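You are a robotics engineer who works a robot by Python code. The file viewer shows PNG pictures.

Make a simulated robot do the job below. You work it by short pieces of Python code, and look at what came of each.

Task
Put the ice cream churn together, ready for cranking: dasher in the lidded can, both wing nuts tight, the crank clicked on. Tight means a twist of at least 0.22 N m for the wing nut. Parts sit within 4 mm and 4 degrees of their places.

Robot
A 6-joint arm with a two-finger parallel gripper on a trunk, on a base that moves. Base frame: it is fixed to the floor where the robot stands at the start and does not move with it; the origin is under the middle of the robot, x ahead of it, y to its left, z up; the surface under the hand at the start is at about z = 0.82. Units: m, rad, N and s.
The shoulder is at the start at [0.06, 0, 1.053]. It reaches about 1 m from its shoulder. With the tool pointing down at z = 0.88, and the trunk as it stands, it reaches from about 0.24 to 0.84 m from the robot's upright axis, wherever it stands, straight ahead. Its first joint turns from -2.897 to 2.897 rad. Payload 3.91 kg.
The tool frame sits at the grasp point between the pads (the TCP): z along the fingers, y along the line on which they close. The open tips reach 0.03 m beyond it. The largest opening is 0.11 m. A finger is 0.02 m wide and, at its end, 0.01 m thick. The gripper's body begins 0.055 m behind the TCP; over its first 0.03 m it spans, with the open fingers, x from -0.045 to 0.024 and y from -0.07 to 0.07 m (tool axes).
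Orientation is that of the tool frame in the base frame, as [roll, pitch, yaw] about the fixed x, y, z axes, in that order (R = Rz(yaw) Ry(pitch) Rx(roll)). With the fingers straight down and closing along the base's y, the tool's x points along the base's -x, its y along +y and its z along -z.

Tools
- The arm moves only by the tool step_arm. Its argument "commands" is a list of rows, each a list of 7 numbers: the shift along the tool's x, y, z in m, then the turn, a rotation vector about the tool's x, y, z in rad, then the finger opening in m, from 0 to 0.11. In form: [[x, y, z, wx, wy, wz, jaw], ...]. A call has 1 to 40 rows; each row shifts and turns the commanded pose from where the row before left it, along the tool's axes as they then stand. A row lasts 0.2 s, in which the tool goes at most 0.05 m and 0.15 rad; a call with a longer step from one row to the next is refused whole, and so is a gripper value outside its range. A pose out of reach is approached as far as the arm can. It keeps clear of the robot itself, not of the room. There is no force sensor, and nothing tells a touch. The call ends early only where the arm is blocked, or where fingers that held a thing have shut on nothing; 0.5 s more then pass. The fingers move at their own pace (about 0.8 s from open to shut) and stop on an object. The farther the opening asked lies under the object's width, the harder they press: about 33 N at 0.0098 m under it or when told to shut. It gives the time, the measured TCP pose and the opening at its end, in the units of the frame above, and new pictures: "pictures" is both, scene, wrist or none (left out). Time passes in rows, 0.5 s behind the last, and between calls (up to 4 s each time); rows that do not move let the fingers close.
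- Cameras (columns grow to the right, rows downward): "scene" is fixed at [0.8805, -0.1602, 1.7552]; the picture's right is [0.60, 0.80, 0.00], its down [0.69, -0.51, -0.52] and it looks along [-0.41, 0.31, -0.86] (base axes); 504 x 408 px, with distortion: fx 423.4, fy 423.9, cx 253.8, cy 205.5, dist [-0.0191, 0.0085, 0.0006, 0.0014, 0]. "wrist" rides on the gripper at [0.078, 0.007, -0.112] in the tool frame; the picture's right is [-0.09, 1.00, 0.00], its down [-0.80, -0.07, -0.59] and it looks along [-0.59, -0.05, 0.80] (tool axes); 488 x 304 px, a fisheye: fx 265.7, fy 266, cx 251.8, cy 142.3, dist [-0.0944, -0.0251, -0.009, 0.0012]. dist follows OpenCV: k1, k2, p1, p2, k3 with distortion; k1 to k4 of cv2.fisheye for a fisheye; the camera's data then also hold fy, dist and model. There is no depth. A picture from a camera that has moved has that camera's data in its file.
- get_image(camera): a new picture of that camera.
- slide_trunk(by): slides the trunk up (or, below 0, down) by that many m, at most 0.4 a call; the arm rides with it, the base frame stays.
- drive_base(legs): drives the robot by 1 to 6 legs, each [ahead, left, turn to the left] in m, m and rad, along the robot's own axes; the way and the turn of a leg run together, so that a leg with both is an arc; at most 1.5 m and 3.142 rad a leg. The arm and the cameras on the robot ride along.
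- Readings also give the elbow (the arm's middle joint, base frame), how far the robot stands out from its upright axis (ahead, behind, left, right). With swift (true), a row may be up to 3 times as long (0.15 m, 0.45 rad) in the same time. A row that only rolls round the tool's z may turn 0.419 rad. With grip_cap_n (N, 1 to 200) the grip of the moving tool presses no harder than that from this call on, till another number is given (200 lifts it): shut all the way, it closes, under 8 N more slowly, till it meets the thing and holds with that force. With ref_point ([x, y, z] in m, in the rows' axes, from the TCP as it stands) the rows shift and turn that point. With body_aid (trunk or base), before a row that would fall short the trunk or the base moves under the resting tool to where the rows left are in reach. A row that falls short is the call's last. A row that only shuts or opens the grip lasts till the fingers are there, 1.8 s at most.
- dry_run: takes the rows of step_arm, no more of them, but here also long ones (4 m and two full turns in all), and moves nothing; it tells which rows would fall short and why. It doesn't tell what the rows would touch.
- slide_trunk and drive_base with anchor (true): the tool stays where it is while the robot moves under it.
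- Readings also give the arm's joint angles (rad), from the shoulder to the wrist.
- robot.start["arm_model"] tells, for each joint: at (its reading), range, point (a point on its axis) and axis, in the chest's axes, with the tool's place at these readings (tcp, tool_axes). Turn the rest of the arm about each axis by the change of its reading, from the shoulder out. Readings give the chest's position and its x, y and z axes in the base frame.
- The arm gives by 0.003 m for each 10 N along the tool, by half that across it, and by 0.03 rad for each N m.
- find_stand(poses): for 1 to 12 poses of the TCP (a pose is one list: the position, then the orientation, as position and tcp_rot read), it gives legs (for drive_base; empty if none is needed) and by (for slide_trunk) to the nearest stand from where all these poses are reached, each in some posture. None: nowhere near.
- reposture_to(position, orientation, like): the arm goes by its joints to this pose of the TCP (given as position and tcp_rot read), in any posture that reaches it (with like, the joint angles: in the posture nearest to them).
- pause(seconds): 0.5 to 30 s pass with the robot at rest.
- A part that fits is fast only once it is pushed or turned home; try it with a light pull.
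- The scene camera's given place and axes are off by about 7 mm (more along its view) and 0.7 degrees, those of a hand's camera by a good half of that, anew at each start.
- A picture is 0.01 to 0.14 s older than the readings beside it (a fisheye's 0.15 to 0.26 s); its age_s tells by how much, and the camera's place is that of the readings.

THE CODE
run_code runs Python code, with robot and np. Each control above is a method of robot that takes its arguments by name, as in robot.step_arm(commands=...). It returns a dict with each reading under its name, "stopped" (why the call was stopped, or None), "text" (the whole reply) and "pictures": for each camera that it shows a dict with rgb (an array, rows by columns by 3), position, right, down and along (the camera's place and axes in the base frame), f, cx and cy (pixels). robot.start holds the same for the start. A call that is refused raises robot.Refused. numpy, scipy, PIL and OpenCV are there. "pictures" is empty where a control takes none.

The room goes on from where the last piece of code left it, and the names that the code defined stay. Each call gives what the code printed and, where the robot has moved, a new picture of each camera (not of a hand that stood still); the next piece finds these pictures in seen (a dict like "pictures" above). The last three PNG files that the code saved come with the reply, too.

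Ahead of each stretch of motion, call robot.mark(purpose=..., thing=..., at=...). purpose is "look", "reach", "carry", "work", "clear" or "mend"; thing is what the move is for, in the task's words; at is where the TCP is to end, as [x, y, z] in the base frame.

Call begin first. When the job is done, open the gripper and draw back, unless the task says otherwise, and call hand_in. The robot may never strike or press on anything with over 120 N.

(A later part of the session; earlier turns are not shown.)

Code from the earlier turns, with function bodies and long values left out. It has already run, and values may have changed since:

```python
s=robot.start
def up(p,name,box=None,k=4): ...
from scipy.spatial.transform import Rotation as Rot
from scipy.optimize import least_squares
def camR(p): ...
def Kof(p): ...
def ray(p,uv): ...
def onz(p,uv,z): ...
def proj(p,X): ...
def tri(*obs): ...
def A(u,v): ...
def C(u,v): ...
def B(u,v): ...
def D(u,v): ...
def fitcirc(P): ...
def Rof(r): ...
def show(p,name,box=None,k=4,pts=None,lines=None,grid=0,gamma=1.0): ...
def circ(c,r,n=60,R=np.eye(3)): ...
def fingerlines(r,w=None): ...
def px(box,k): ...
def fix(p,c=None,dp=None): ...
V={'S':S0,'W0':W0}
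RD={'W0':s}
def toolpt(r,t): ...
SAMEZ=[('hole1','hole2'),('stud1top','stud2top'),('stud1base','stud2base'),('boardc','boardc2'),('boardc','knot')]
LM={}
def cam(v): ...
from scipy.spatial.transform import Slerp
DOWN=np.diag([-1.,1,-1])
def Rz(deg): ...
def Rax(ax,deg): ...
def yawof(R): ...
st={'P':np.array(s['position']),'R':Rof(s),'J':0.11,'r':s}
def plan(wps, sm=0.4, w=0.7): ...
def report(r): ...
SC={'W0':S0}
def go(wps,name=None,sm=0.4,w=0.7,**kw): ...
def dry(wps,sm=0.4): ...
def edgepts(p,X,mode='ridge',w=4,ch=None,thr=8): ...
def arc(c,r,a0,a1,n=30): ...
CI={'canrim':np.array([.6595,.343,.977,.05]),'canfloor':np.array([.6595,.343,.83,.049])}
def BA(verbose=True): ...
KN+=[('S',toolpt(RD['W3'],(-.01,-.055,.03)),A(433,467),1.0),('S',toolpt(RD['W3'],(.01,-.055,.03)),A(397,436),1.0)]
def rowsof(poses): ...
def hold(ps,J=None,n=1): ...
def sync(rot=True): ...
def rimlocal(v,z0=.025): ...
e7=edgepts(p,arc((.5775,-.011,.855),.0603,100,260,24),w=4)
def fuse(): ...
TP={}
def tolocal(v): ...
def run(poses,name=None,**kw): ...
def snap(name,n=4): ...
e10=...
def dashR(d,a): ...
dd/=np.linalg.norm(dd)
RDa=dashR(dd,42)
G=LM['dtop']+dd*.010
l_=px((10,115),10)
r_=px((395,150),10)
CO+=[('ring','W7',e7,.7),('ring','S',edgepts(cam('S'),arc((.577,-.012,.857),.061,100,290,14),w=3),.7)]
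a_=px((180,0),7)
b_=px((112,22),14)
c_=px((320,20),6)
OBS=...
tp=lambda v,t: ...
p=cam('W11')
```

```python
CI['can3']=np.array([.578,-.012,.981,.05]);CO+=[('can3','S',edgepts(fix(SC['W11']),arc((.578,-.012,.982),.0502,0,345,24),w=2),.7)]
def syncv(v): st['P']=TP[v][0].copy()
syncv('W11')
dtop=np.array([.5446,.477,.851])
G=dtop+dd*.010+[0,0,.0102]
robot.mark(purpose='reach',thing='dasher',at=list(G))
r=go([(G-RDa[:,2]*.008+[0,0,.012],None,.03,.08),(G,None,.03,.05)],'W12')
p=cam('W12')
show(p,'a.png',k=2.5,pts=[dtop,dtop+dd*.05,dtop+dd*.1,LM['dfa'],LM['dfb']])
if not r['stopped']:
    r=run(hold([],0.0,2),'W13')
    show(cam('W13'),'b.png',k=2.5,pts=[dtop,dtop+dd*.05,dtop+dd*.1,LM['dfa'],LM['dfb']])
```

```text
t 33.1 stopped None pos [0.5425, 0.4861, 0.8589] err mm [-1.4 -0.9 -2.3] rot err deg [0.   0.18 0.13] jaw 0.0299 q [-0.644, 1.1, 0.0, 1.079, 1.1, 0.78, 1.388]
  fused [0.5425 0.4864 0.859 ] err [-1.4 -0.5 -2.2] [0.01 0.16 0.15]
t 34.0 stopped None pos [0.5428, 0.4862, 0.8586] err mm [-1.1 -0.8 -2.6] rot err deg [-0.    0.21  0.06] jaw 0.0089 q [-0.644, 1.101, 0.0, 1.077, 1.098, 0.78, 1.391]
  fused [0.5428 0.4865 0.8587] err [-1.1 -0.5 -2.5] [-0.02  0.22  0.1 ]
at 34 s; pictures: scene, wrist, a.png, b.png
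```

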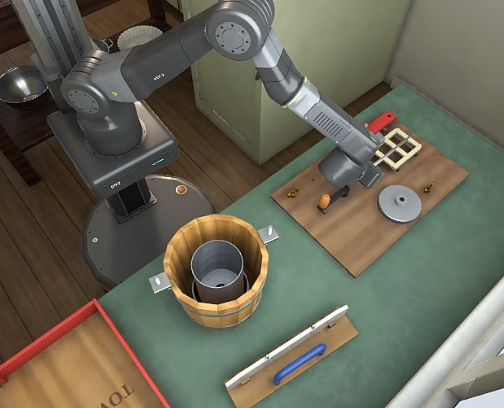

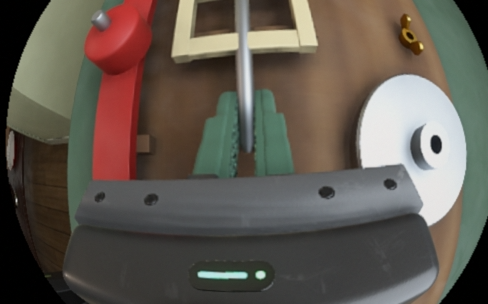

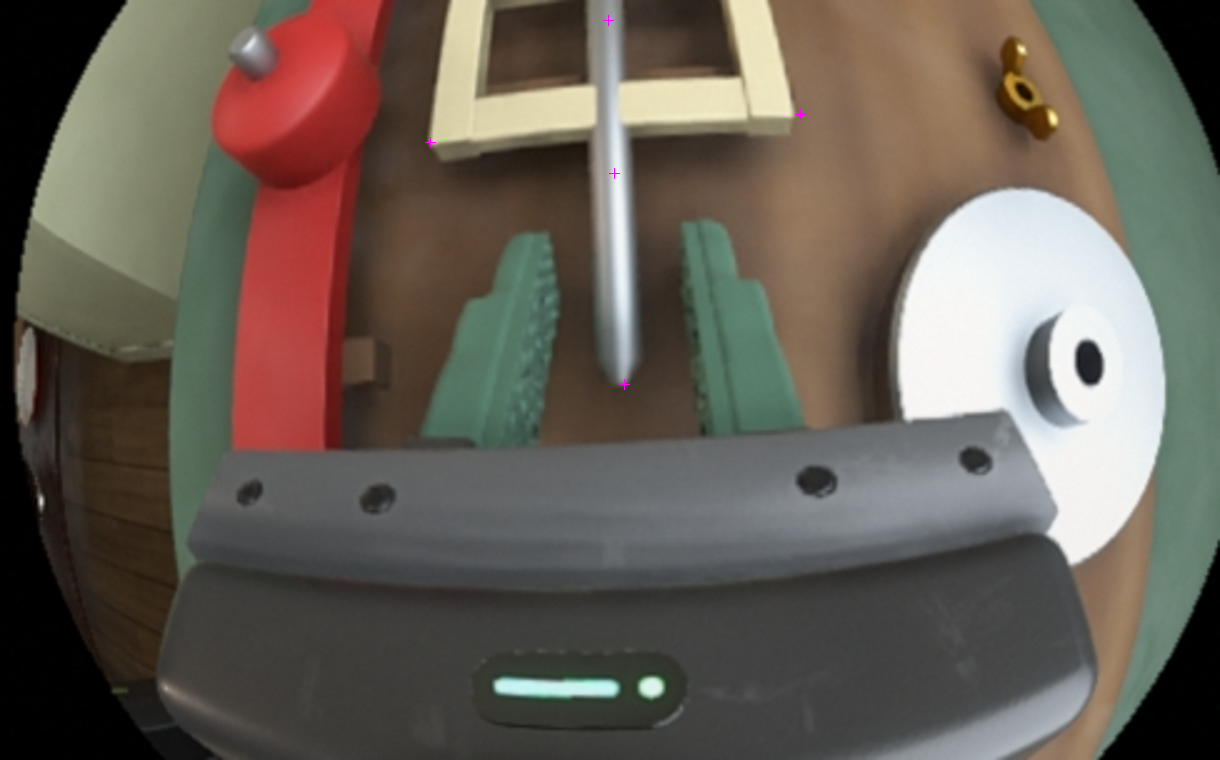

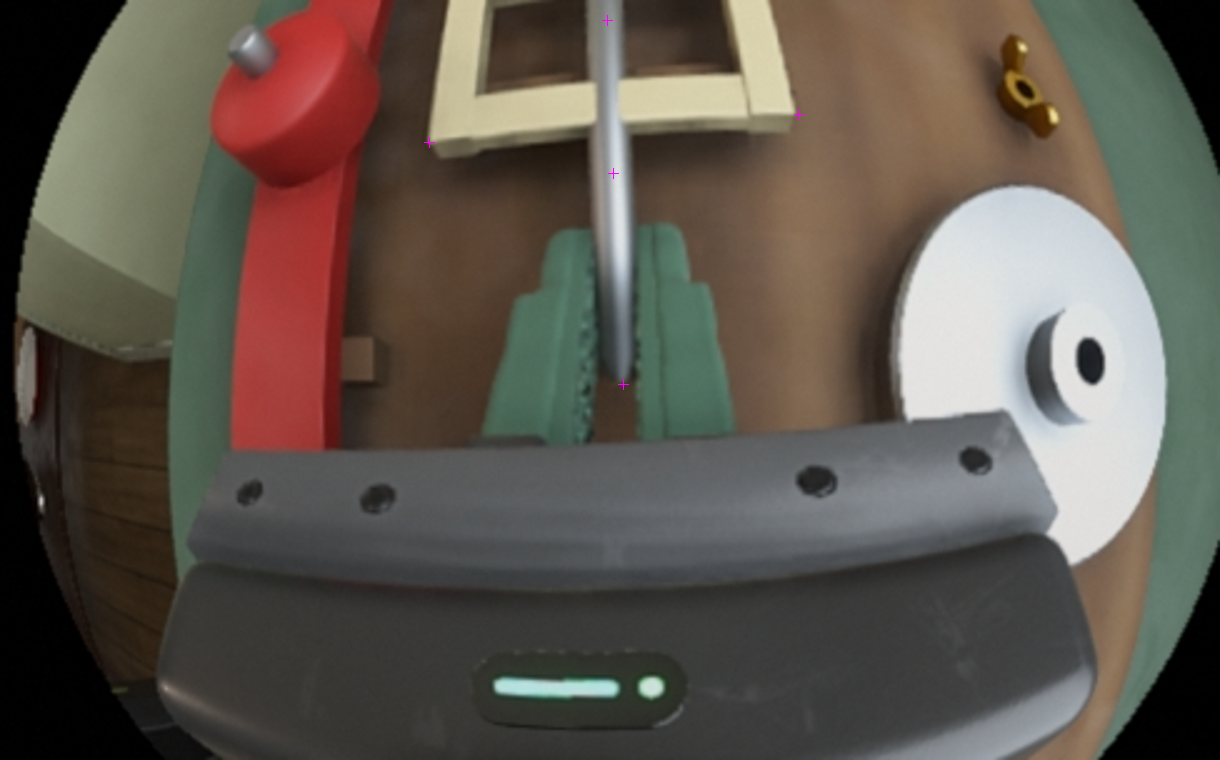

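```python
snap('W13');syncv('W13')
def go(wps,name=None,sm=0.4,w=0.68,settle=1,**kw): return run(hold(plan(wps,sm,w),None,settle if name else 0),name,**kw)
P13,R13=TP['W13']
loc=lambda v,X:(np.array(X)-TP[v][0])@TP[v][1]
Dtop=loc('W13',dtop); Dtop[1]=0; Ddir=R13.T@dd; print(Dtop,Ddir)
Dfa=loc('W13',LM['dfa']);Dfb=loc('W13',LM['dfb'])
robot.mark(purpose='carry',thing='dasher',at=[.57,-.01,1.015])
r=go([(st['P']+[0,0,.04],None,None,.06)],'W14')
show(cam('W14'),'a.png',k=2.5,pts=[tp('W14',q) for q in(Dtop,Dtop+Ddir*.05,Dtop+Ddir*.1,Dfa,Dfb)])
show(fix(SC['W14']),'b.png',(340,90,450,200),8,pts=[tp('W14',q) for q in(Dtop,Dtop+Ddir*.192,Dtop+Ddir*.1,Dfa,Dfb)])
show(cam('W13'),'c.png',(375,5,445,70),14,grid=10,gamma=.7)
```

```text
[-0.0122  0.     -0.002 ] [0.6692 0.0018 0.7431]
t 35.9 stopped None pos [0.5423, 0.4857, 0.9] err mm [-0.5 -0.8  1.3] rot err deg [-0.04 -0.03  0.2 ] jaw 0.0088 q [-0.649, 1.028, 0.0, 1.094, 1.052, 0.799, 1.459]
  fused [0.5422 0.4861 0.9001] err [-0.6 -0.3  1.4] [-0.04 -0.03  0.18]
at 36 s; pictures: scene, wrist, a.png, b.png, c.png
```

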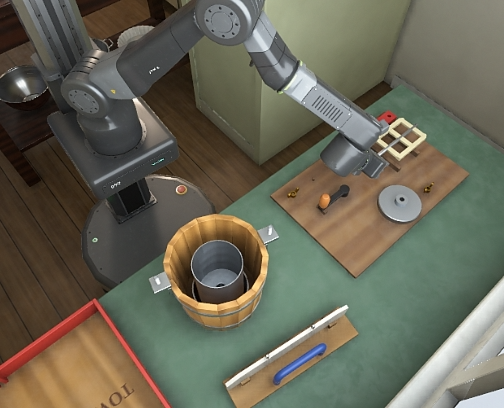

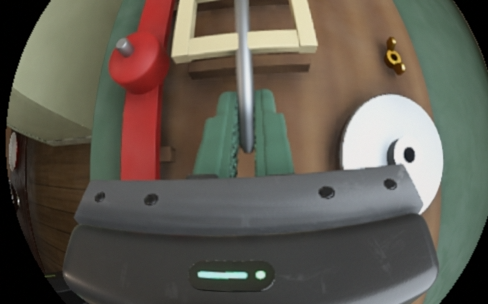

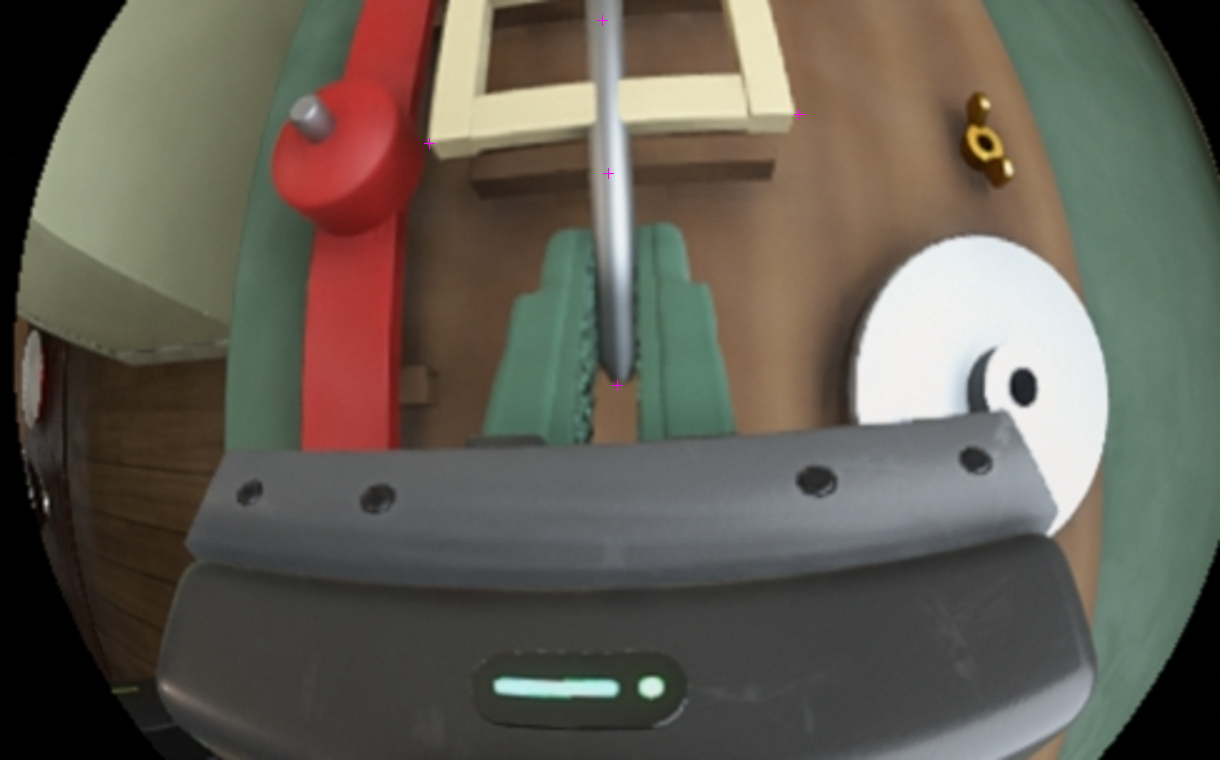

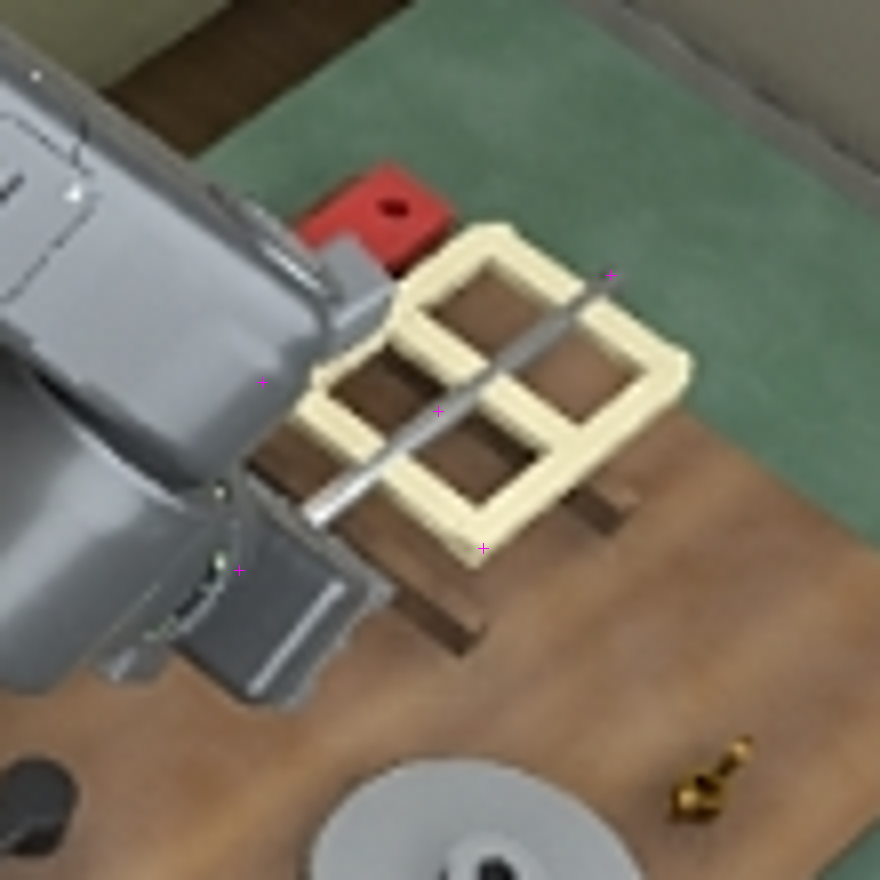

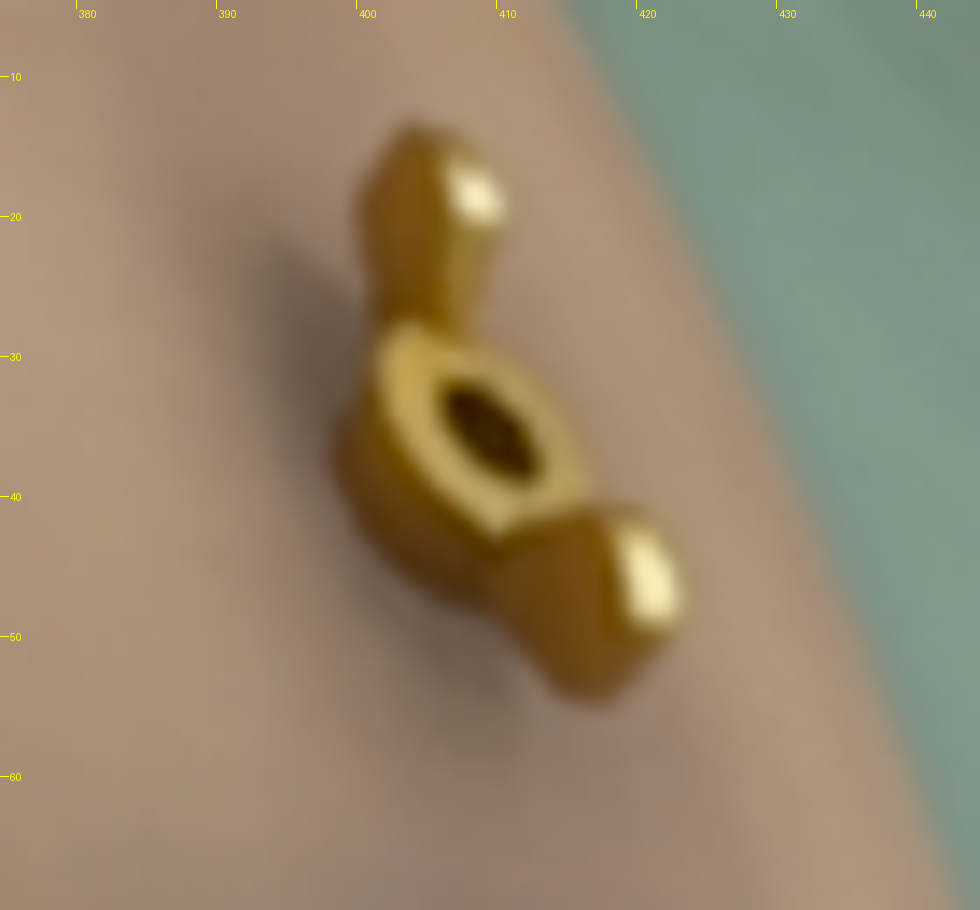

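```python
def blob(p,uv,r=6,dark=True):
    g=p['rgb'].astype(float).mean(2); u,v=uv
    for _ in range(3):
        yy,xx=np.mgrid[:g.shape[0],:g.shape[1]]; m=(xx-u)**2+(yy-v)**2<=r*r
        a=g[m] if not dark else -g[m]; lo,hi=np.percentile(a,15),a.max(); w=np.clip((a-lo)/(hi-lo)-.35,0,.3)
        u,v=(xx[m]*w).sum()/w.sum(),(yy[m]*w).sum()/w.sum()
    return (u,v)
h_=px((0,0),2.5); c_=px((375,5),14)
OBS+=[('lidhole','W13',blob(V['W13'],h_(1090,361),12),.3),('lidhole','W14',blob(V['W14'],h_(1023,387),11),.3),('nut2','W13',c_(488,430),.4),('nut2','W14',h_(985,144),.5),
('spig','W13',h_(243,42),.7),('spig','W14',h_(304,109),.7),('dfa','W13',h_(427,142),.7),('dfb','W13',h_(796,113),.7),('dtop','W12',h_(622,384),.9)]
SAMEZ+=[('dfa','dfb'),('dtop','dbot')]
BA(['d','lid','nut','spig','hole','stud'])
```

```text
cal {'s': array([0.0012, 0.006 , 0.0033, 0.0042, 0.014 , 0.0012]), 'w': array([ 0.0028,  0.001 ,  0.0008, -0.0072,  0.0056, -0.0099])} 
sd [0.002  0.0024 0.0019 0.0029 0.0022 0.0021 0.0006 0.0006 0.0008 0.0026 0.0022 0.0017] cost 49.397832277730195 511
canrim [0.6599 0.3459 0.9778 0.0507] [0.0005 0.0006 0.0009 0.0002]
can2 [0.6489 0.3025 0.9777 0.0502] [0.0005 0.0006 0.001  0.0002]
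can3 [ 0.5783 -0.011   0.9833  0.0497] [0.0007 0.0006 0.0012 0.0002]
ring [ 0.5769 -0.0114  0.8544  0.0609] [0.0011 0.0007 0.0025 0.0007]
dbot [0.5316 0.6684 0.8524] [0.0013 0.0022 0.002 ]
dfa [0.4941 0.5365 0.8549] [0.001  0.0014 0.0022]
dfb [0.5858 0.5428 0.855 ] [0.0007 0.0014 0.0022]
dtop [0.5445 0.4769 0.8524] [0.0006 0.0008 0.0019]
hole1 [0.4586 0.438  0.851 ] [0.001  0.0018 0.0025]
hole2 [0.4437 0.669  0.851 ] [0.0013 0.002  0.0025]
lidhole [0.6622 0.4813 0.8591] [0.0007 0.0006 0.0015]
nut1 [0.4775 0.2841 0.8363] [0.001  0.0011 0.0029]
nut2 [0.6743 0.5762 0.8394] [0.0012 0.0014 0.0022]
spig [0.4503 0.5535 0.8969] [0.0012 0.0013 0.0016]
stud1base [0.5978 0.1029 1.0091] [0.0006 0.0006 0.001 ]
stud1top [0.598  0.1029 1.0353] [0.0006 0.0006 0.0009]
stud2base [ 0.5573 -0.125   1.0091] [0.0008 0.0009 0.001 ]
stud2top [ 0.5574 -0.1249  1.0351] [0.0008 0.0009 0.001 ]
DP {'W0': array([ 0.1,  0.4,  0.4,  0.3, -0.5,  0.7]), 'W1': array([-0. ,  1.4, -0. ,  0.4,  0.1,  0.8]), 'W2': array([ 0. , -0.3, -0.2, -0.7,  0. , -0.2]), 'W3': array([-1.2, -0.9,  0.9, -0.3,  0.8, -0.6]), 'W7': array([-0. ,  0.1, -0.3,  0.1,  0.1,  0.2]), 'W10': array([ 0.2,  0.1, -0.1,  0.4, -0.5,  0.2]), 'W11': array([-0. , -0.7, -0.7, -1. , -0.3,  0.5]), 'W12': array([ 0.2,  0.1, -0. ,  0. , -0.1, -0. ]), 'W13': array([ 0.2, -0.2,  0.4, -0.2,  0.2, -0.5]), 'W14': array([-0. ,  0.2, -0.3,  0.2,  0. , -0.3])}
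big: [('p1a', 'S', array([1.6, 0.2])), ('dfa', 'W0', array([ 1.3, -0.1])), ('known', 'W0', array([ 1. , -1.3])), ('known', 'W0', array([-1.6, -0.2])), ('known', 'W0', array([-1.4, -0.4])), ('known', 'W11', array([-2.1, -0.3]))]
at 36 s; pictures: none, as the robot has not moved
```

```python
AM=s['arm_model']
def FK(q,r=None):
    r=r or st['r']
    T=np.eye(4)
    for i in range(7):
        if i==2: continue
        R=Rot.from_rotvec(np.array(AM['axis'][i])/np.linalg.norm(AM['axis'][i])*(q[i]-AM['at'][i])).as_matrix(); c=np.array(AM['point'][i])
        M=np.eye(4);M[:3,:3]=R;M[:3,3]=c-R@c;T=T@M
    Cx=np.array(r['chest axes']).T
    return Cx@(T[:3,:3]@AM['tcp']+T[:3,3])+r['chest position'],Cx@T[:3,:3]@np.array(AM['tool_axes']).T
def IK(P,R,q0):
    ii=[0,1,3,4,5,6]
    def f(x):
        q=np.zeros(7);q[ii]=x;p,r=FK(q);return np.r_[p-P,.3*Rot.from_matrix(r@R.T).as_rotvec()]
    q=np.zeros(7);q[ii]=least_squares(f,np.array(q0)[ii],method='lm').x;return q
def joints(ps,every=2,extra=None):
    q=st['r']['joint angles']
    for i,(P,R,J) in enumerate(ps):
        q=IK(P,R,q)
        if i%every==0 or i==len(ps)-1: print(i,np.round(P,3),np.round(q,2),'' if extra is None else np.round(P+R@extra,3))
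for v in RD: 
    p_,r_=FK(RD[v]['joint angles'],RD[v]); print(v,np.round((p_-TP[v][0])*1000,1),np.round(np.degrees(Rot.from_matrix(r_@TP[v][1].T).as_rotvec()),2))
dtop=np.array([.5445,.4769,.8515]); Dtop=loc('W13',dtop); Dtop[1]=0.0003; Ddir=np.array([.6692,0.001,.7431]); Dbot=Dtop+Ddir*.192
cc=np.array([.578,-.0115])
for yw in(-10.2,-50):
    RDp=Rz(yw)@Rax((0,1,0),-42)@DOWN
    at=lambda z:np.array([*cc,z])-RDp@Dbot
    sl=Slerp([0,1],Rot.from_matrix(np.array([RDa,RDp])))
    wps=[((.55,.42,1.04),sl(.25).as_matrix(),None,.2),((.56,.25,1.22),sl(.65).as_matrix(),None,.2),(at(1.07),RDp,None,.2),(at(1.015),RDp,None,.08)]
    joints(plan(wps+[(at(.835),None,None,.1)]),2,Dbot)
```

```text
W0 [-1.  -0.1  1.1] [0.01 0.01 0.04]
W1 [-1.3  1.3  0.4] [ 0.1  -0.11  0.06]
W2 [-0.9  0.1  0.5] [ 0.1  -0.12 -0.02]
W3 [-2.4 -0.5  1.5] [ 0.04 -0.09  0.07]
W4 [-1.2  0.6  1.6] [ 0.04 -0.02 -0.05]
W5 [-1.5 -0.1  0.9] [0.02 0.04 0.02]
W6 [-0.8 -0.3  1.6] [ 0.05  0.02 -0.05]
W7 [ 0.8 -0.1  0.5] [ 0.01 -0.12  0.06]
W8 [-0.1  1.1 -1.2] [ 0.04  0.07 -0.05]
W9 [-1.8 -0.7 -0.1] [ 0.06 -0.11  0.01]
W10 [-1.7 -0.9  0.9] [ 0.05  0.02 -0.02]
W11 [-0.8 -1.  -0.3] [0.05 0.01 0.05]
W12 [-0.5 -0.4  0.4] [ 0.02 -0.01 -0.  ]
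W13 [-0.2 -0.3  0.5] [-0.01 -0.03 -0.01]
W14 [-0.1 -0.4 -0.3] [ 0.09 -0.05 -0.16]
0 [0.543 0.482 0.908] [-0.65  1.01  0.    1.1   1.01  0.81  1.48] [0.528 0.664 0.897]
2 [0.546 0.453 0.969] [-0.66  0.88  0.    1.12  0.74  0.87  1.57] [0.514 0.629 0.931]
4 [0.55  0.418 1.037] [-0.67  0.76  0.    1.12  0.48  0.98  1.62] [0.504 0.58  0.968]
6 [0.553 0.367 1.096] [-0.66  0.64  0.    1.13  0.27  1.09  1.56] [0.499 0.51  0.995]
8 [0.556 0.314 1.152] [-0.65  0.54  0.    1.15  0.08  1.18  1.46] [0.502 0.432 1.024]
10 [0.559 0.26  1.206] [-0.62  0.44  0.    1.17 -0.08  1.23  1.32] [0.511 0.349 1.055]
12 [0.563 0.189 1.228] [-0.55  0.34  0.    1.28 -0.21  1.17  1.14] [0.525 0.252 1.06 ]
14 [0.566 0.112 1.237] [-0.44  0.26  0.    1.41 -0.3   1.04  0.94] [0.543 0.149 1.06 ]
16 [0.569 0.035 1.247] [-0.3   0.19  0.    1.51 -0.36  0.87  0.71] [0.564 0.048 1.065]
18 [ 0.571 -0.01   1.239] [-0.2   0.17  0.    1.59 -0.38  0.72  0.57] [ 0.578 -0.011  1.057]
20 [ 0.571 -0.011  1.209] [-0.19  0.19  0.    1.66 -0.42  0.63  0.63] [ 0.578 -0.012  1.026]
22 [ 0.571 -0.011  1.173] [-0.19  0.22  0.    1.74 -0.49  0.53  0.71] [ 0.578 -0.012  0.99 ]
24 [ 0.571 -0.011  1.134] [-0.17  0.27  0.    1.83 -0.62  0.41  0.85] [ 0.578 -0.012  0.951]
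26 [ 0.571 -0.011  1.095] [-0.14  0.33  0.    1.92 -0.88  0.28  1.1 ] [ 0.578 -0.012  0.913]
28 [ 0.571 -0.011  1.056] [-0.05  0.41  0.    2.   -1.5   0.15  1.66] [ 0.578 -0.012  0.874]
30 [ 0.571 -0.011  1.022] [ 0.08  0.47  0.    2.   -2.32  0.08  2.39] [ 0.578 -0.012  0.84 ]
31 [ 0.571 -0.011  1.017] [ 0.1   0.48  0.    1.99 -2.42  0.08  2.48] [ 0.578 -0.012  0.835]
0 [0.543 0.482 0.908] [-0.65  1.01  0.    1.09  1.    0.8   1.5 ] [0.53  0.664 0.896]
2 [0.546 0.454 0.969] [-0.67  0.88  0.    1.11  0.71  0.88  1.7 ] [0.525 0.63  0.927]
4 [0.55  0.418 1.037] [-0.69  0.77  0.    1.09  0.42  1.02  1.85] [0.522 0.583 0.963]
6 [0.553 0.368 1.095] [-0.68  0.67  0.    1.08  0.21  1.19  1.88] [0.523 0.514 0.99 ]
8 [0.556 0.315 1.151] [-0.67  0.6   0.    1.06  0.02  1.34  1.85] [0.526 0.437 1.019]
10 [0.559 0.261 1.205] [-0.65  0.53  0.    1.04 -0.16  1.47  1.77] [0.534 0.355 1.051]
12 [0.563 0.191 1.228] [-0.6   0.46  0.    1.13 -0.32  1.47  1.66] [0.544 0.257 1.059]
14 [0.567 0.114 1.237] [-0.51  0.39  0.    1.26 -0.48  1.39  1.56] [0.556 0.153 1.059]
16 [0.571 0.037 1.247] [-0.41  0.33  0.    1.39 -0.64  1.28  1.47] [0.569 0.048 1.065]
18 [ 0.573 -0.006  1.239] [-0.34  0.31  0.    1.49 -0.75  1.16  1.45] [ 0.578 -0.011  1.056]
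20 [ 0.573 -0.006  1.208] [-0.33  0.33  0.    1.55 -0.78  1.1   1.52] [ 0.578 -0.011  1.026]
22 [ 0.573 -0.006  1.172] [-0.33  0.36  0.    1.63 -0.82  1.02  1.6 ] [ 0.578 -0.011  0.99 ]
24 [ 0.573 -0.006  1.133] [-0.32  0.4   0.    1.7  -0.88  0.94  1.7 ] [ 0.578 -0.011  0.951]
26 [ 0.573 -0.006  1.095] [-0.31  0.45  0.    1.76 -0.95  0.87  1.8 ] [ 0.578 -0.011  0.912]
28 [ 0.573 -0.006  1.056] [-0.3   0.51  0.    1.81 -1.04  0.8   1.93] [ 0.578 -0.011  0.874]
30 [ 0.573 -0.006  1.022] [-0.29  0.57  0.    1.85 -1.13  0.75  2.05] [ 0.578 -0.011  0.84 ]
31 [ 0.573 -0.006  1.017] [-0.29  0.58  0.    1.86 -1.15  0.74  2.06] [ 0.578 -0.011  0.835]
at 36 s; pictures: none, as the robot has not moved
```

```python
RDp=Rz(-35)@Rax((0,1,0),-42)@DOWN
at=lambda z:np.array([*cc,z])-RDp@Dbot
sl=Slerp([0,1],Rot.from_matrix(np.array([RDa,RDp])))
wps=[((.55,.42,1.04),sl(.25).as_matrix(),None,.2),((.56,.25,1.225),sl(.65).as_matrix(),None,.2),(at(1.065),RDp,None,.2),(at(.985),RDp,None,.1)]
joints(plan(wps+[(at(.835),None,None,.1)]),6,Dbot)
robot.mark(purpose='carry',thing='dasher',at=list(at(.835)))
r=go(wps,'W15',sm=.6,settle=2)
snap('W15')
def dlines(v,L=.192):
    y=np.array([0,1.,0]);t=lambda a,b:tp(v,Dtop+Ddir*a+y*b)
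    return [np.array([t(a,0) for a in np.linspace(0,L,12)]),np.array([t(.063,-.046),t(.063,0),t(.063,.046),t(.12,.046),t(.18,.046),t(.18,0),t(.18,-.046),t(.12,-.046),t(.063,-.046)])]
show(cam('W15'),'a.png',k=2.5,lines=dlines('W15'))
show(fix(SC['W15']),'b.png',(160,170,280,310),8,lines=dlines('W15')+[circ((*cc,.982),.05)],pts=[(*cc,.985),(*cc,.835)])
show(fix(SC['W15']),'c.png',(160,170,280,310),8)
```

```text
0 [0.543 0.482 0.908] [-0.65  1.01  0.    1.09  1.    0.8   1.49] [0.529 0.664 0.896]
6 [0.553 0.368 1.097] [-0.68  0.66  0.    1.1   0.22  1.15  1.77] [0.514 0.513 0.993]
12 [0.563 0.192 1.23 ] [-0.59  0.41  0.    1.19 -0.3   1.36  1.49] [0.536 0.258 1.062]
18 [ 0.572 -0.007  1.231] [-0.3   0.24  0.    1.58 -0.71  0.95  1.22] [ 0.578 -0.011  1.048]
24 [ 0.572 -0.008  1.114] [-0.27  0.36  0.    1.82 -0.96  0.68  1.56] [ 0.578 -0.011  0.932]
30 [ 0.572 -0.008  1.017] [-0.2   0.53  0.    1.96 -1.4   0.52  2.04] [ 0.578 -0.011  0.835]
t 41.9 stopped None pos [0.5722, -0.0104, 1.1672] err mm [ 0.4 -2.6 -0.1] rot err deg [ 0.43 -0.02 -0.06] jaw 0.0088 q [-0.281, 0.297, 0.0, 1.721, -0.81, 0.792, 1.386]
  fused [ 0.5719 -0.0096  1.1677] err [ 0.  -1.8  0.3] [ 0.46 -0.06 -0.03]
at 42 s; pictures: scene, wrist, a.png, b.png, c.png
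```

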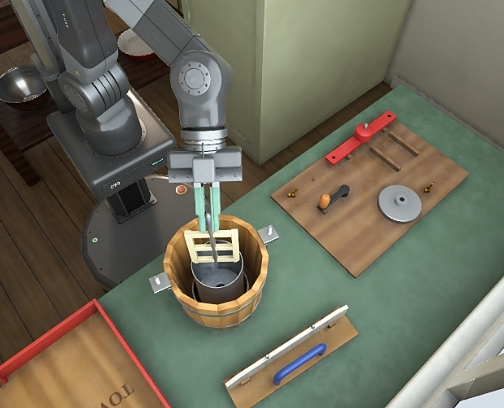

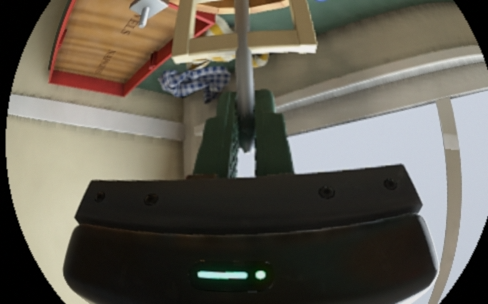

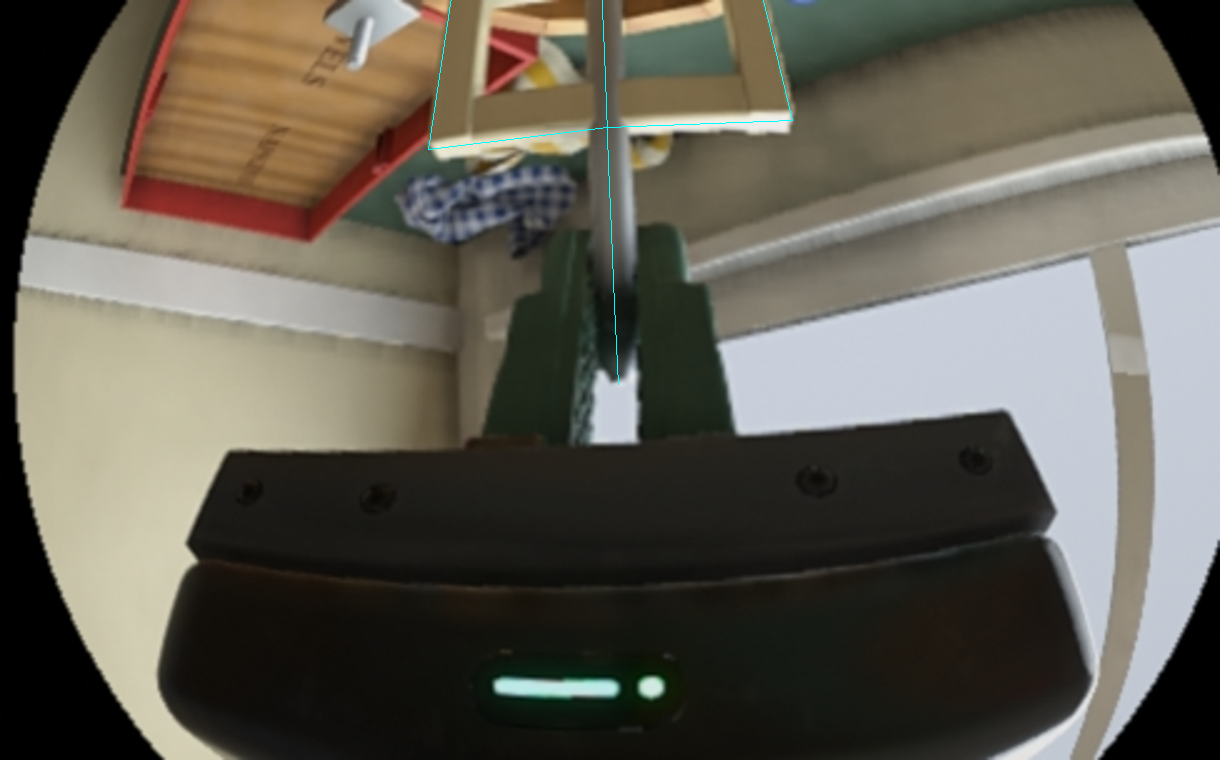

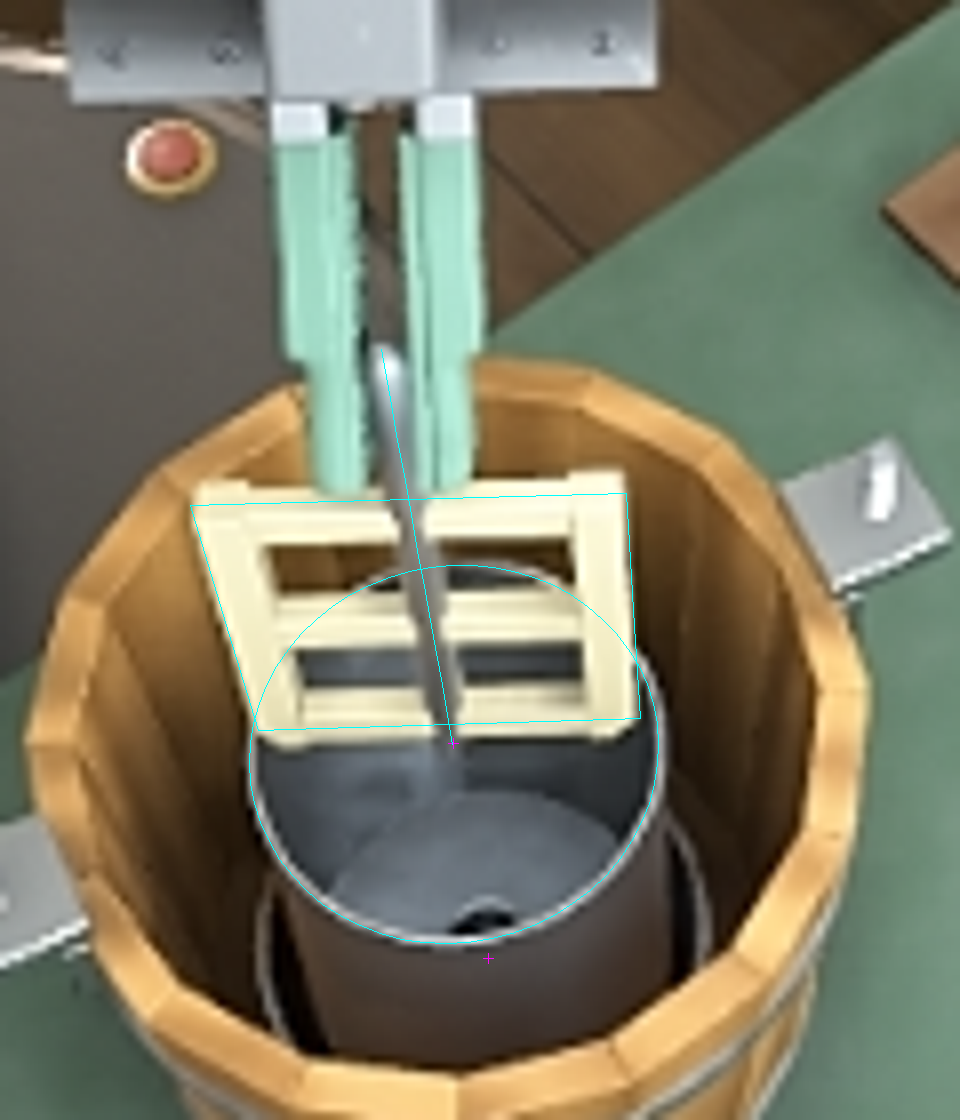

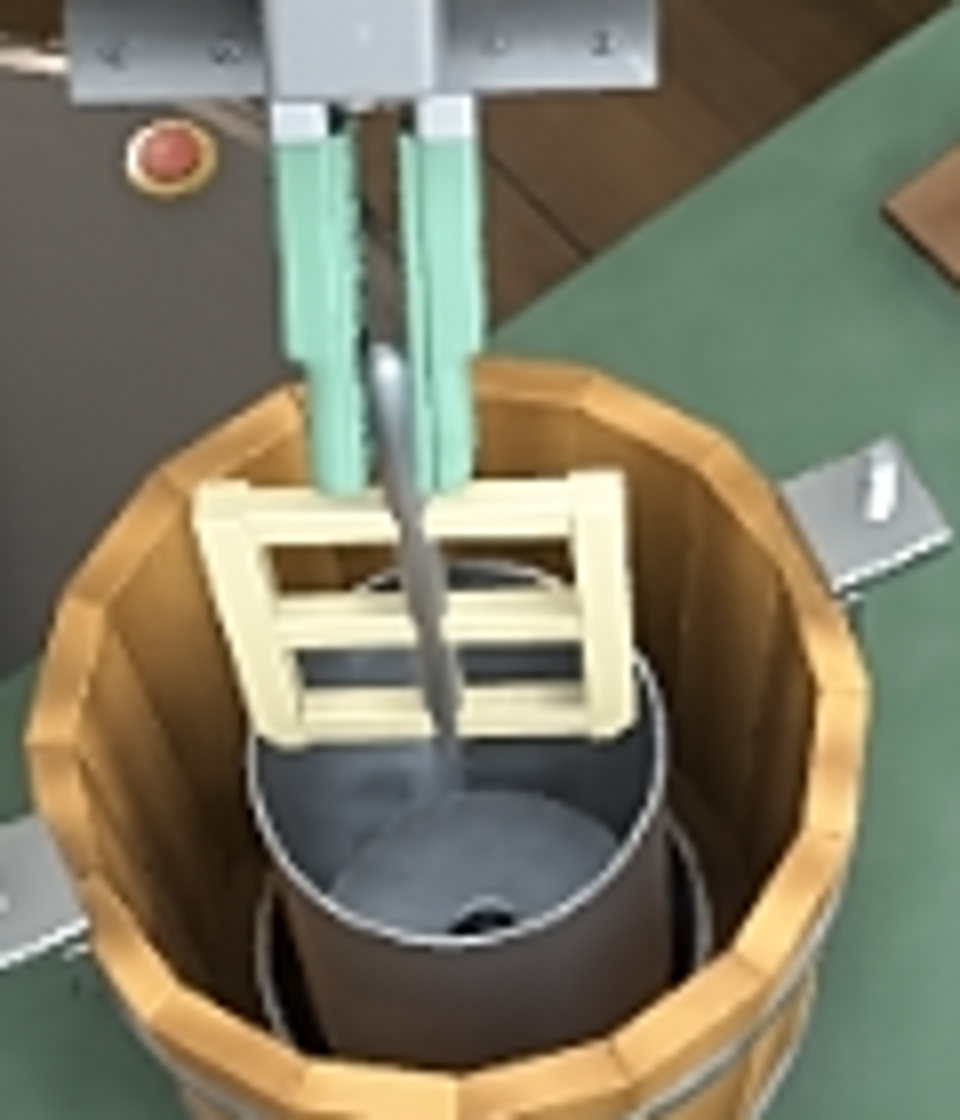

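```python
Rc=Rax((1,0,0),-.35)@RDp; off=np.array([0,.0016,0])
r=go([(at(.96)+off,Rc,None,.07),(at(.862)+off,Rc,None,.1),(at(.838)+off,Rc,None,.04)],'W16')
print(tp('W16',Dtop),tp('W16',Dbot))
show(cam('W16'),'a.png',k=2.5,lines=dlines('W16'))
show(fix(SC['W16']),'b.png',(160,200,280,320),8,lines=dlines('W16')+[circ((*cc,.982),.05)])
```

```text
t 44.6 stopped None pos [0.5725, -0.0058, 1.0244] err mm [0.7 0.4 4.1] rot err deg [-0.11 -0.17 -0.01] jaw 0.0088 q [-0.215, 0.524, 0.0, 1.951, -1.381, 0.532, 2.023]
  fused [ 0.5719 -0.006   1.0242] err [0.1 0.2 3.8] [-0.14 -0.24 -0.02]
[ 0.5779 -0.0098  1.0339] [ 0.5788 -0.0113  0.8419]
at 45 s; pictures: scene, wrist, a.png, b.png
```

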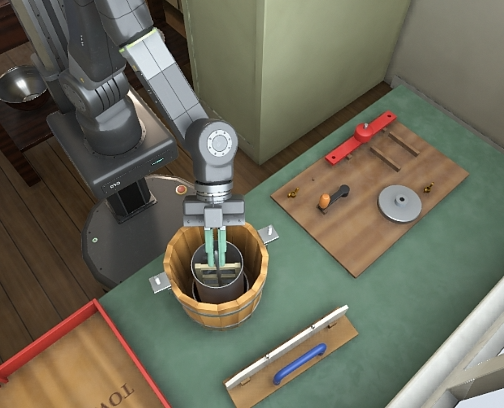

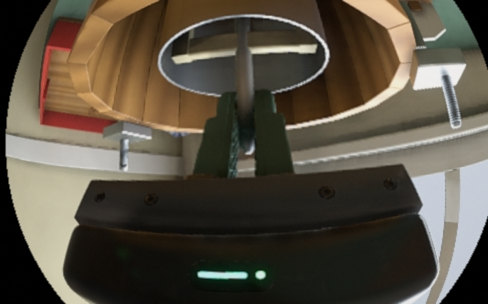

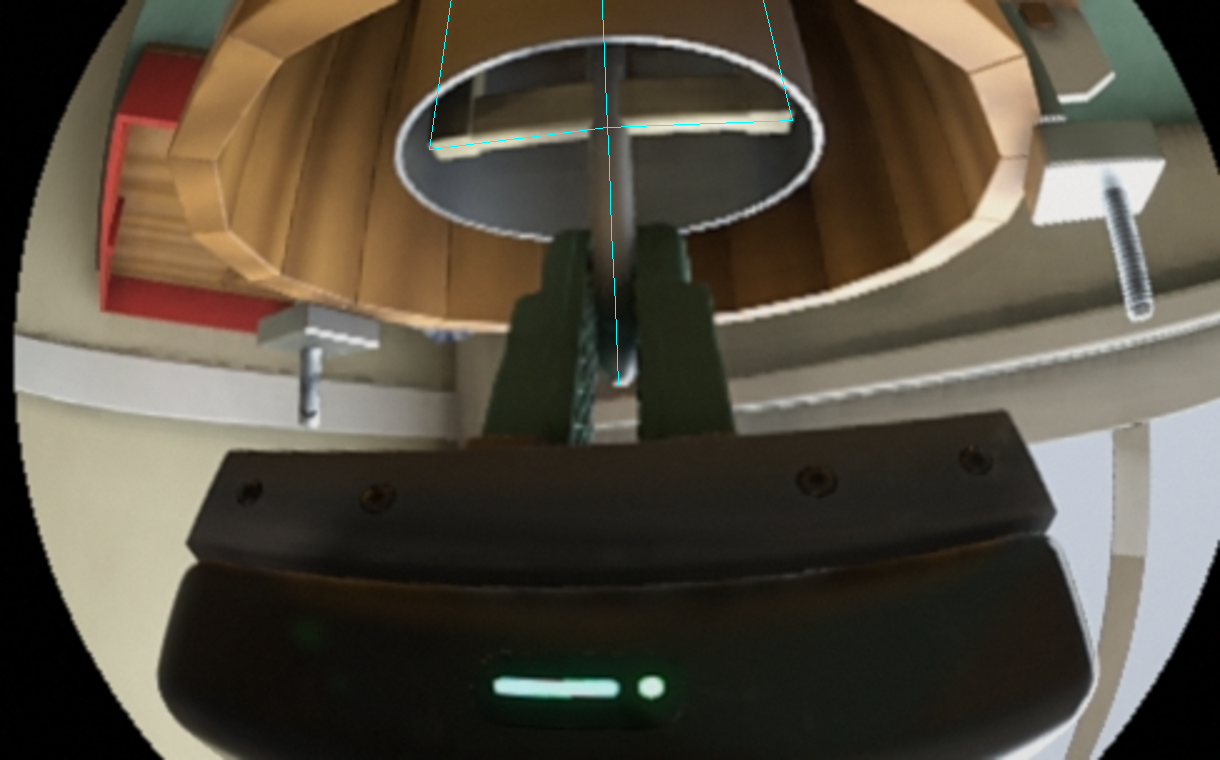

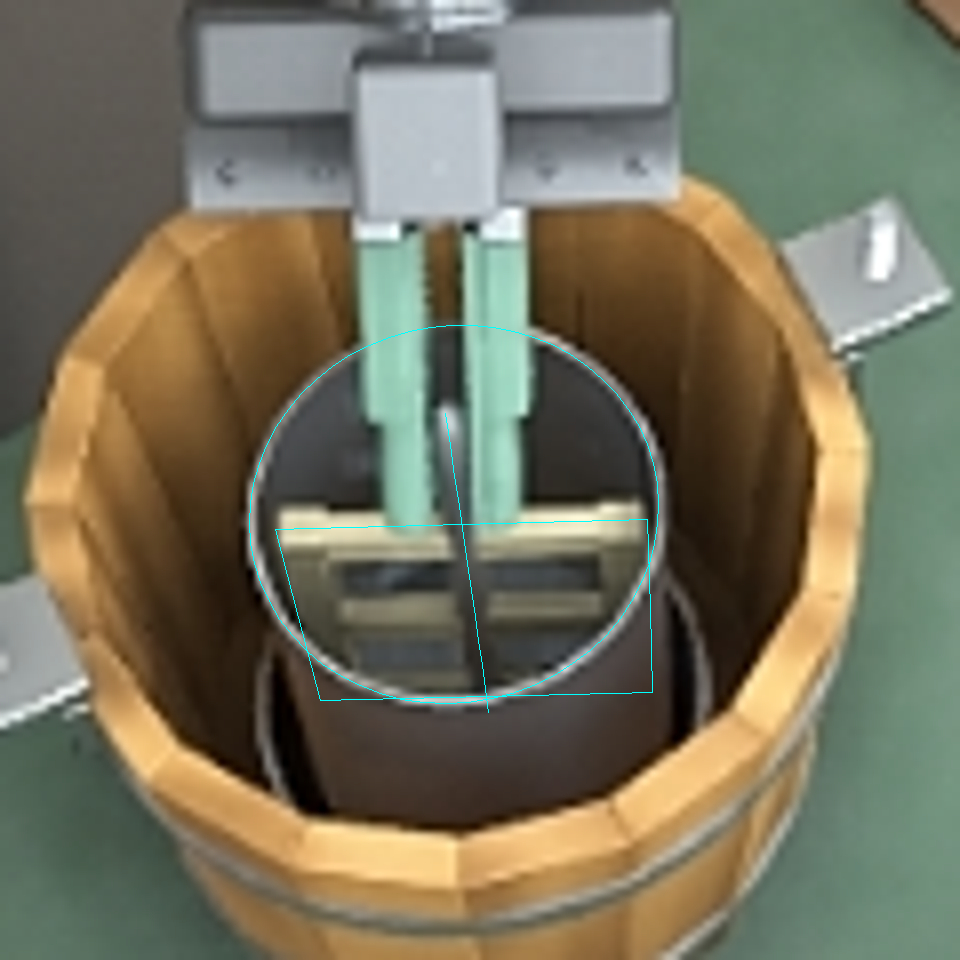

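```python
snap('W16')
p=cam('W16')
show(p,'a.png',(400,40,480,140),10,grid=10,pts=[LM['stud1top'],LM['stud1base']])
show(p,'b.png',(95,115,160,180),12,grid=10,pts=[LM['stud2top'],LM['stud2base']])
e16=edgepts(p,arc((*cc,.982),.05,0,290,30),w=5)
for z in (.98,.982,.984): print(z,fitcirc(onz(p,e16,z)))
r=go([(st['P']+[0,-.0008,-.002],None,None,.02)],'W17',sm=.2)
print(tp('W17',Dtop),tp('W17',Dbot))
```

```text
0.98 (array([ 0.5804, -0.0125]), np.float64(0.050947478189739145), np.float64(0.0002746976892417885))
0.982 (array([ 0.5774, -0.01  ]), np.float64(0.04957582085272233), np.float64(0.000267302012079747))
0.984 (array([ 0.5745, -0.0076]), np.float64(0.04820416351570634), np.float64(0.00025990633491773153))
t 45.3 stopped None pos [0.572, -0.0058, 1.0255] err mm [0.2 1.2 7.2] rot err deg [ 0.03 -0.34 -0.04] jaw 0.0088 q [-0.211, 0.524, 0.0, 1.951, -1.381, 0.529, 2.021]
  fused [ 0.5716 -0.0063  1.026 ] err [-0.2  0.7  7.6] [ 0.01 -0.35 -0.01]
[ 0.5776 -0.0101  1.0357] [ 0.5789 -0.0111  0.8437]
at 45 s; pictures: scene, wrist, a.png, b.png
```

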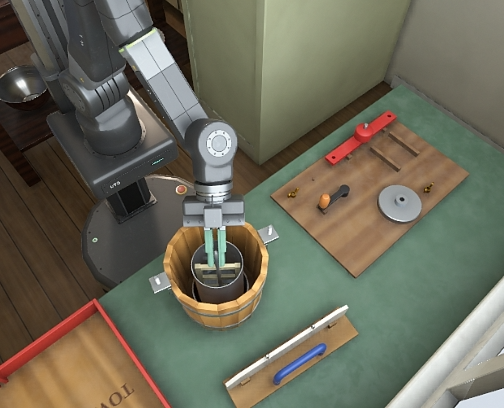

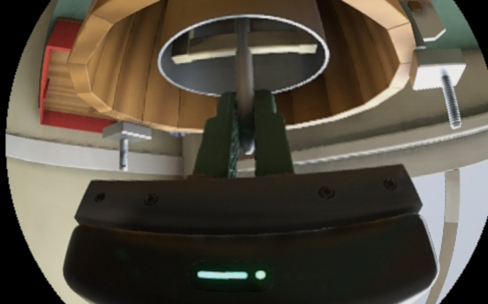

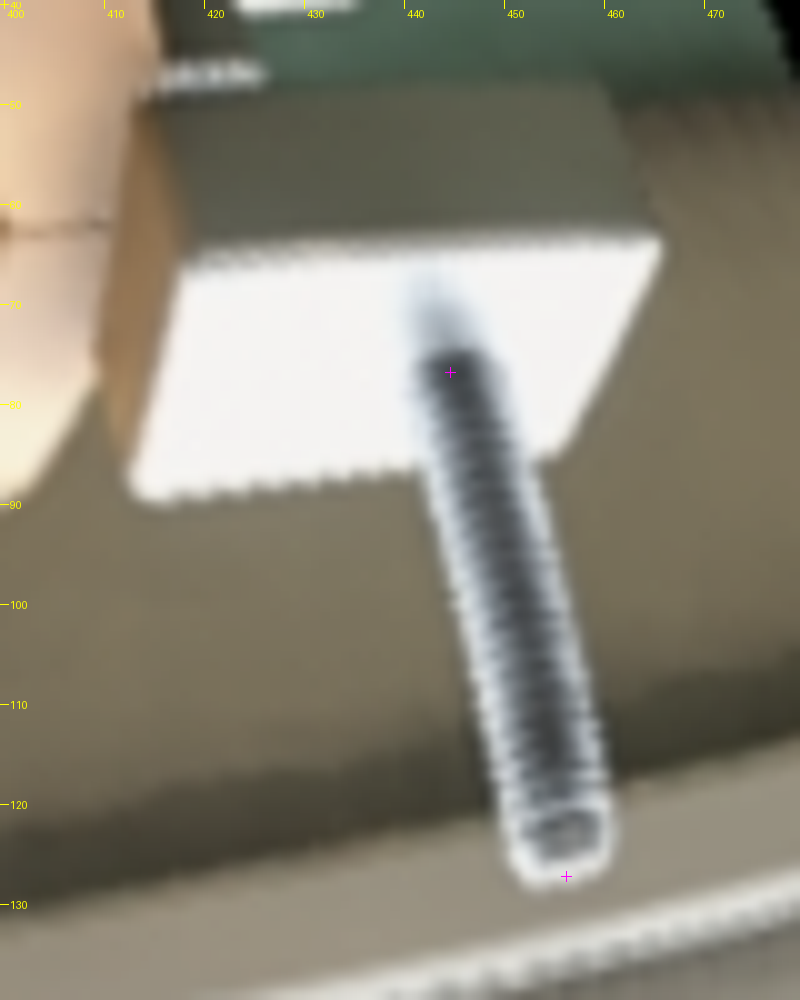

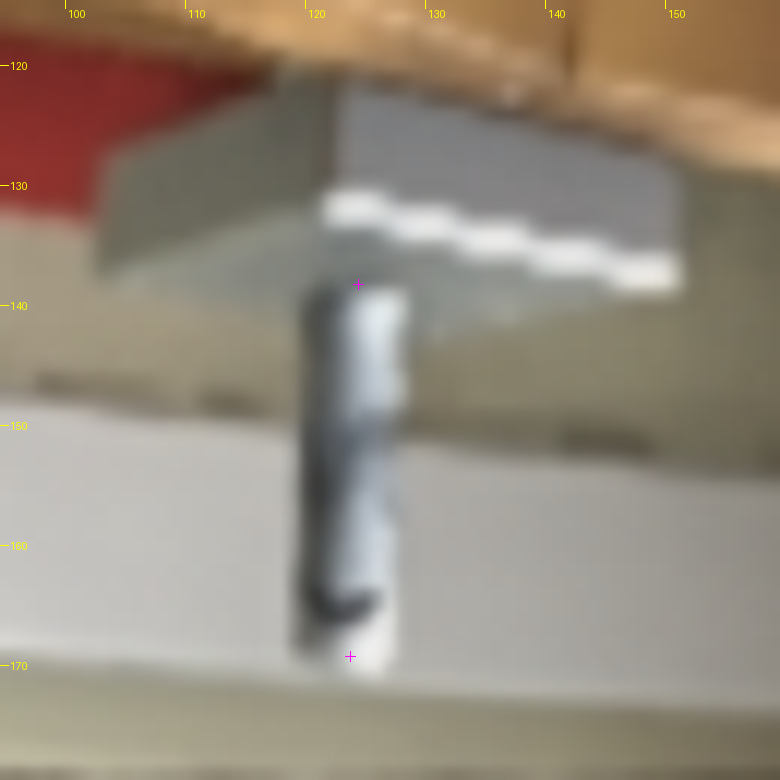

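```python
a_=px((400,40),10);b_=px((95,115),12)
OBS+=[('stud1top','W16',a_(565,868),1.0),('stud1base','W16',a_(456,372),1.2),('stud2top','W16',b_(342,658),.8),('stud2base','W16',b_(355,293),1.0)]
robot.mark(purpose='clear',thing='dasher',at=[.55,.01,1.1])
ps=hold([(st['P']+[0,-.0004,.003],st['R'],0.),(st['P']+[0,-.0007,.0055],st['R'],0.)],.035,1)
r=run(hold(ps,None,1),'W18')
snap('W18')
show(cam('W18'),'a.png',k=2.5,lines=dlines('W17'))
show(fix(SC['W18']),'b.png',(160,200,280,320),8,lines=dlines('W17')+[circ((*cc,.982),.05)])
```

```text
t 46.6 stopped None pos [0.5726, -0.0092, 1.024] err mm [ 0.8 -1.5  0.2] rot err deg [ 0.17 -0.29 -0.02] jaw 0.0353 q [-0.204, 0.522, 0.0, 1.953, -1.379, 0.522, 2.016]
  fused [ 0.5731 -0.0097  1.0241] err [ 1.3 -2.   0.3] [ 0.2  -0.26 -0.02]
at 47 s; pictures: scene, wrist, a.png, b.png
```

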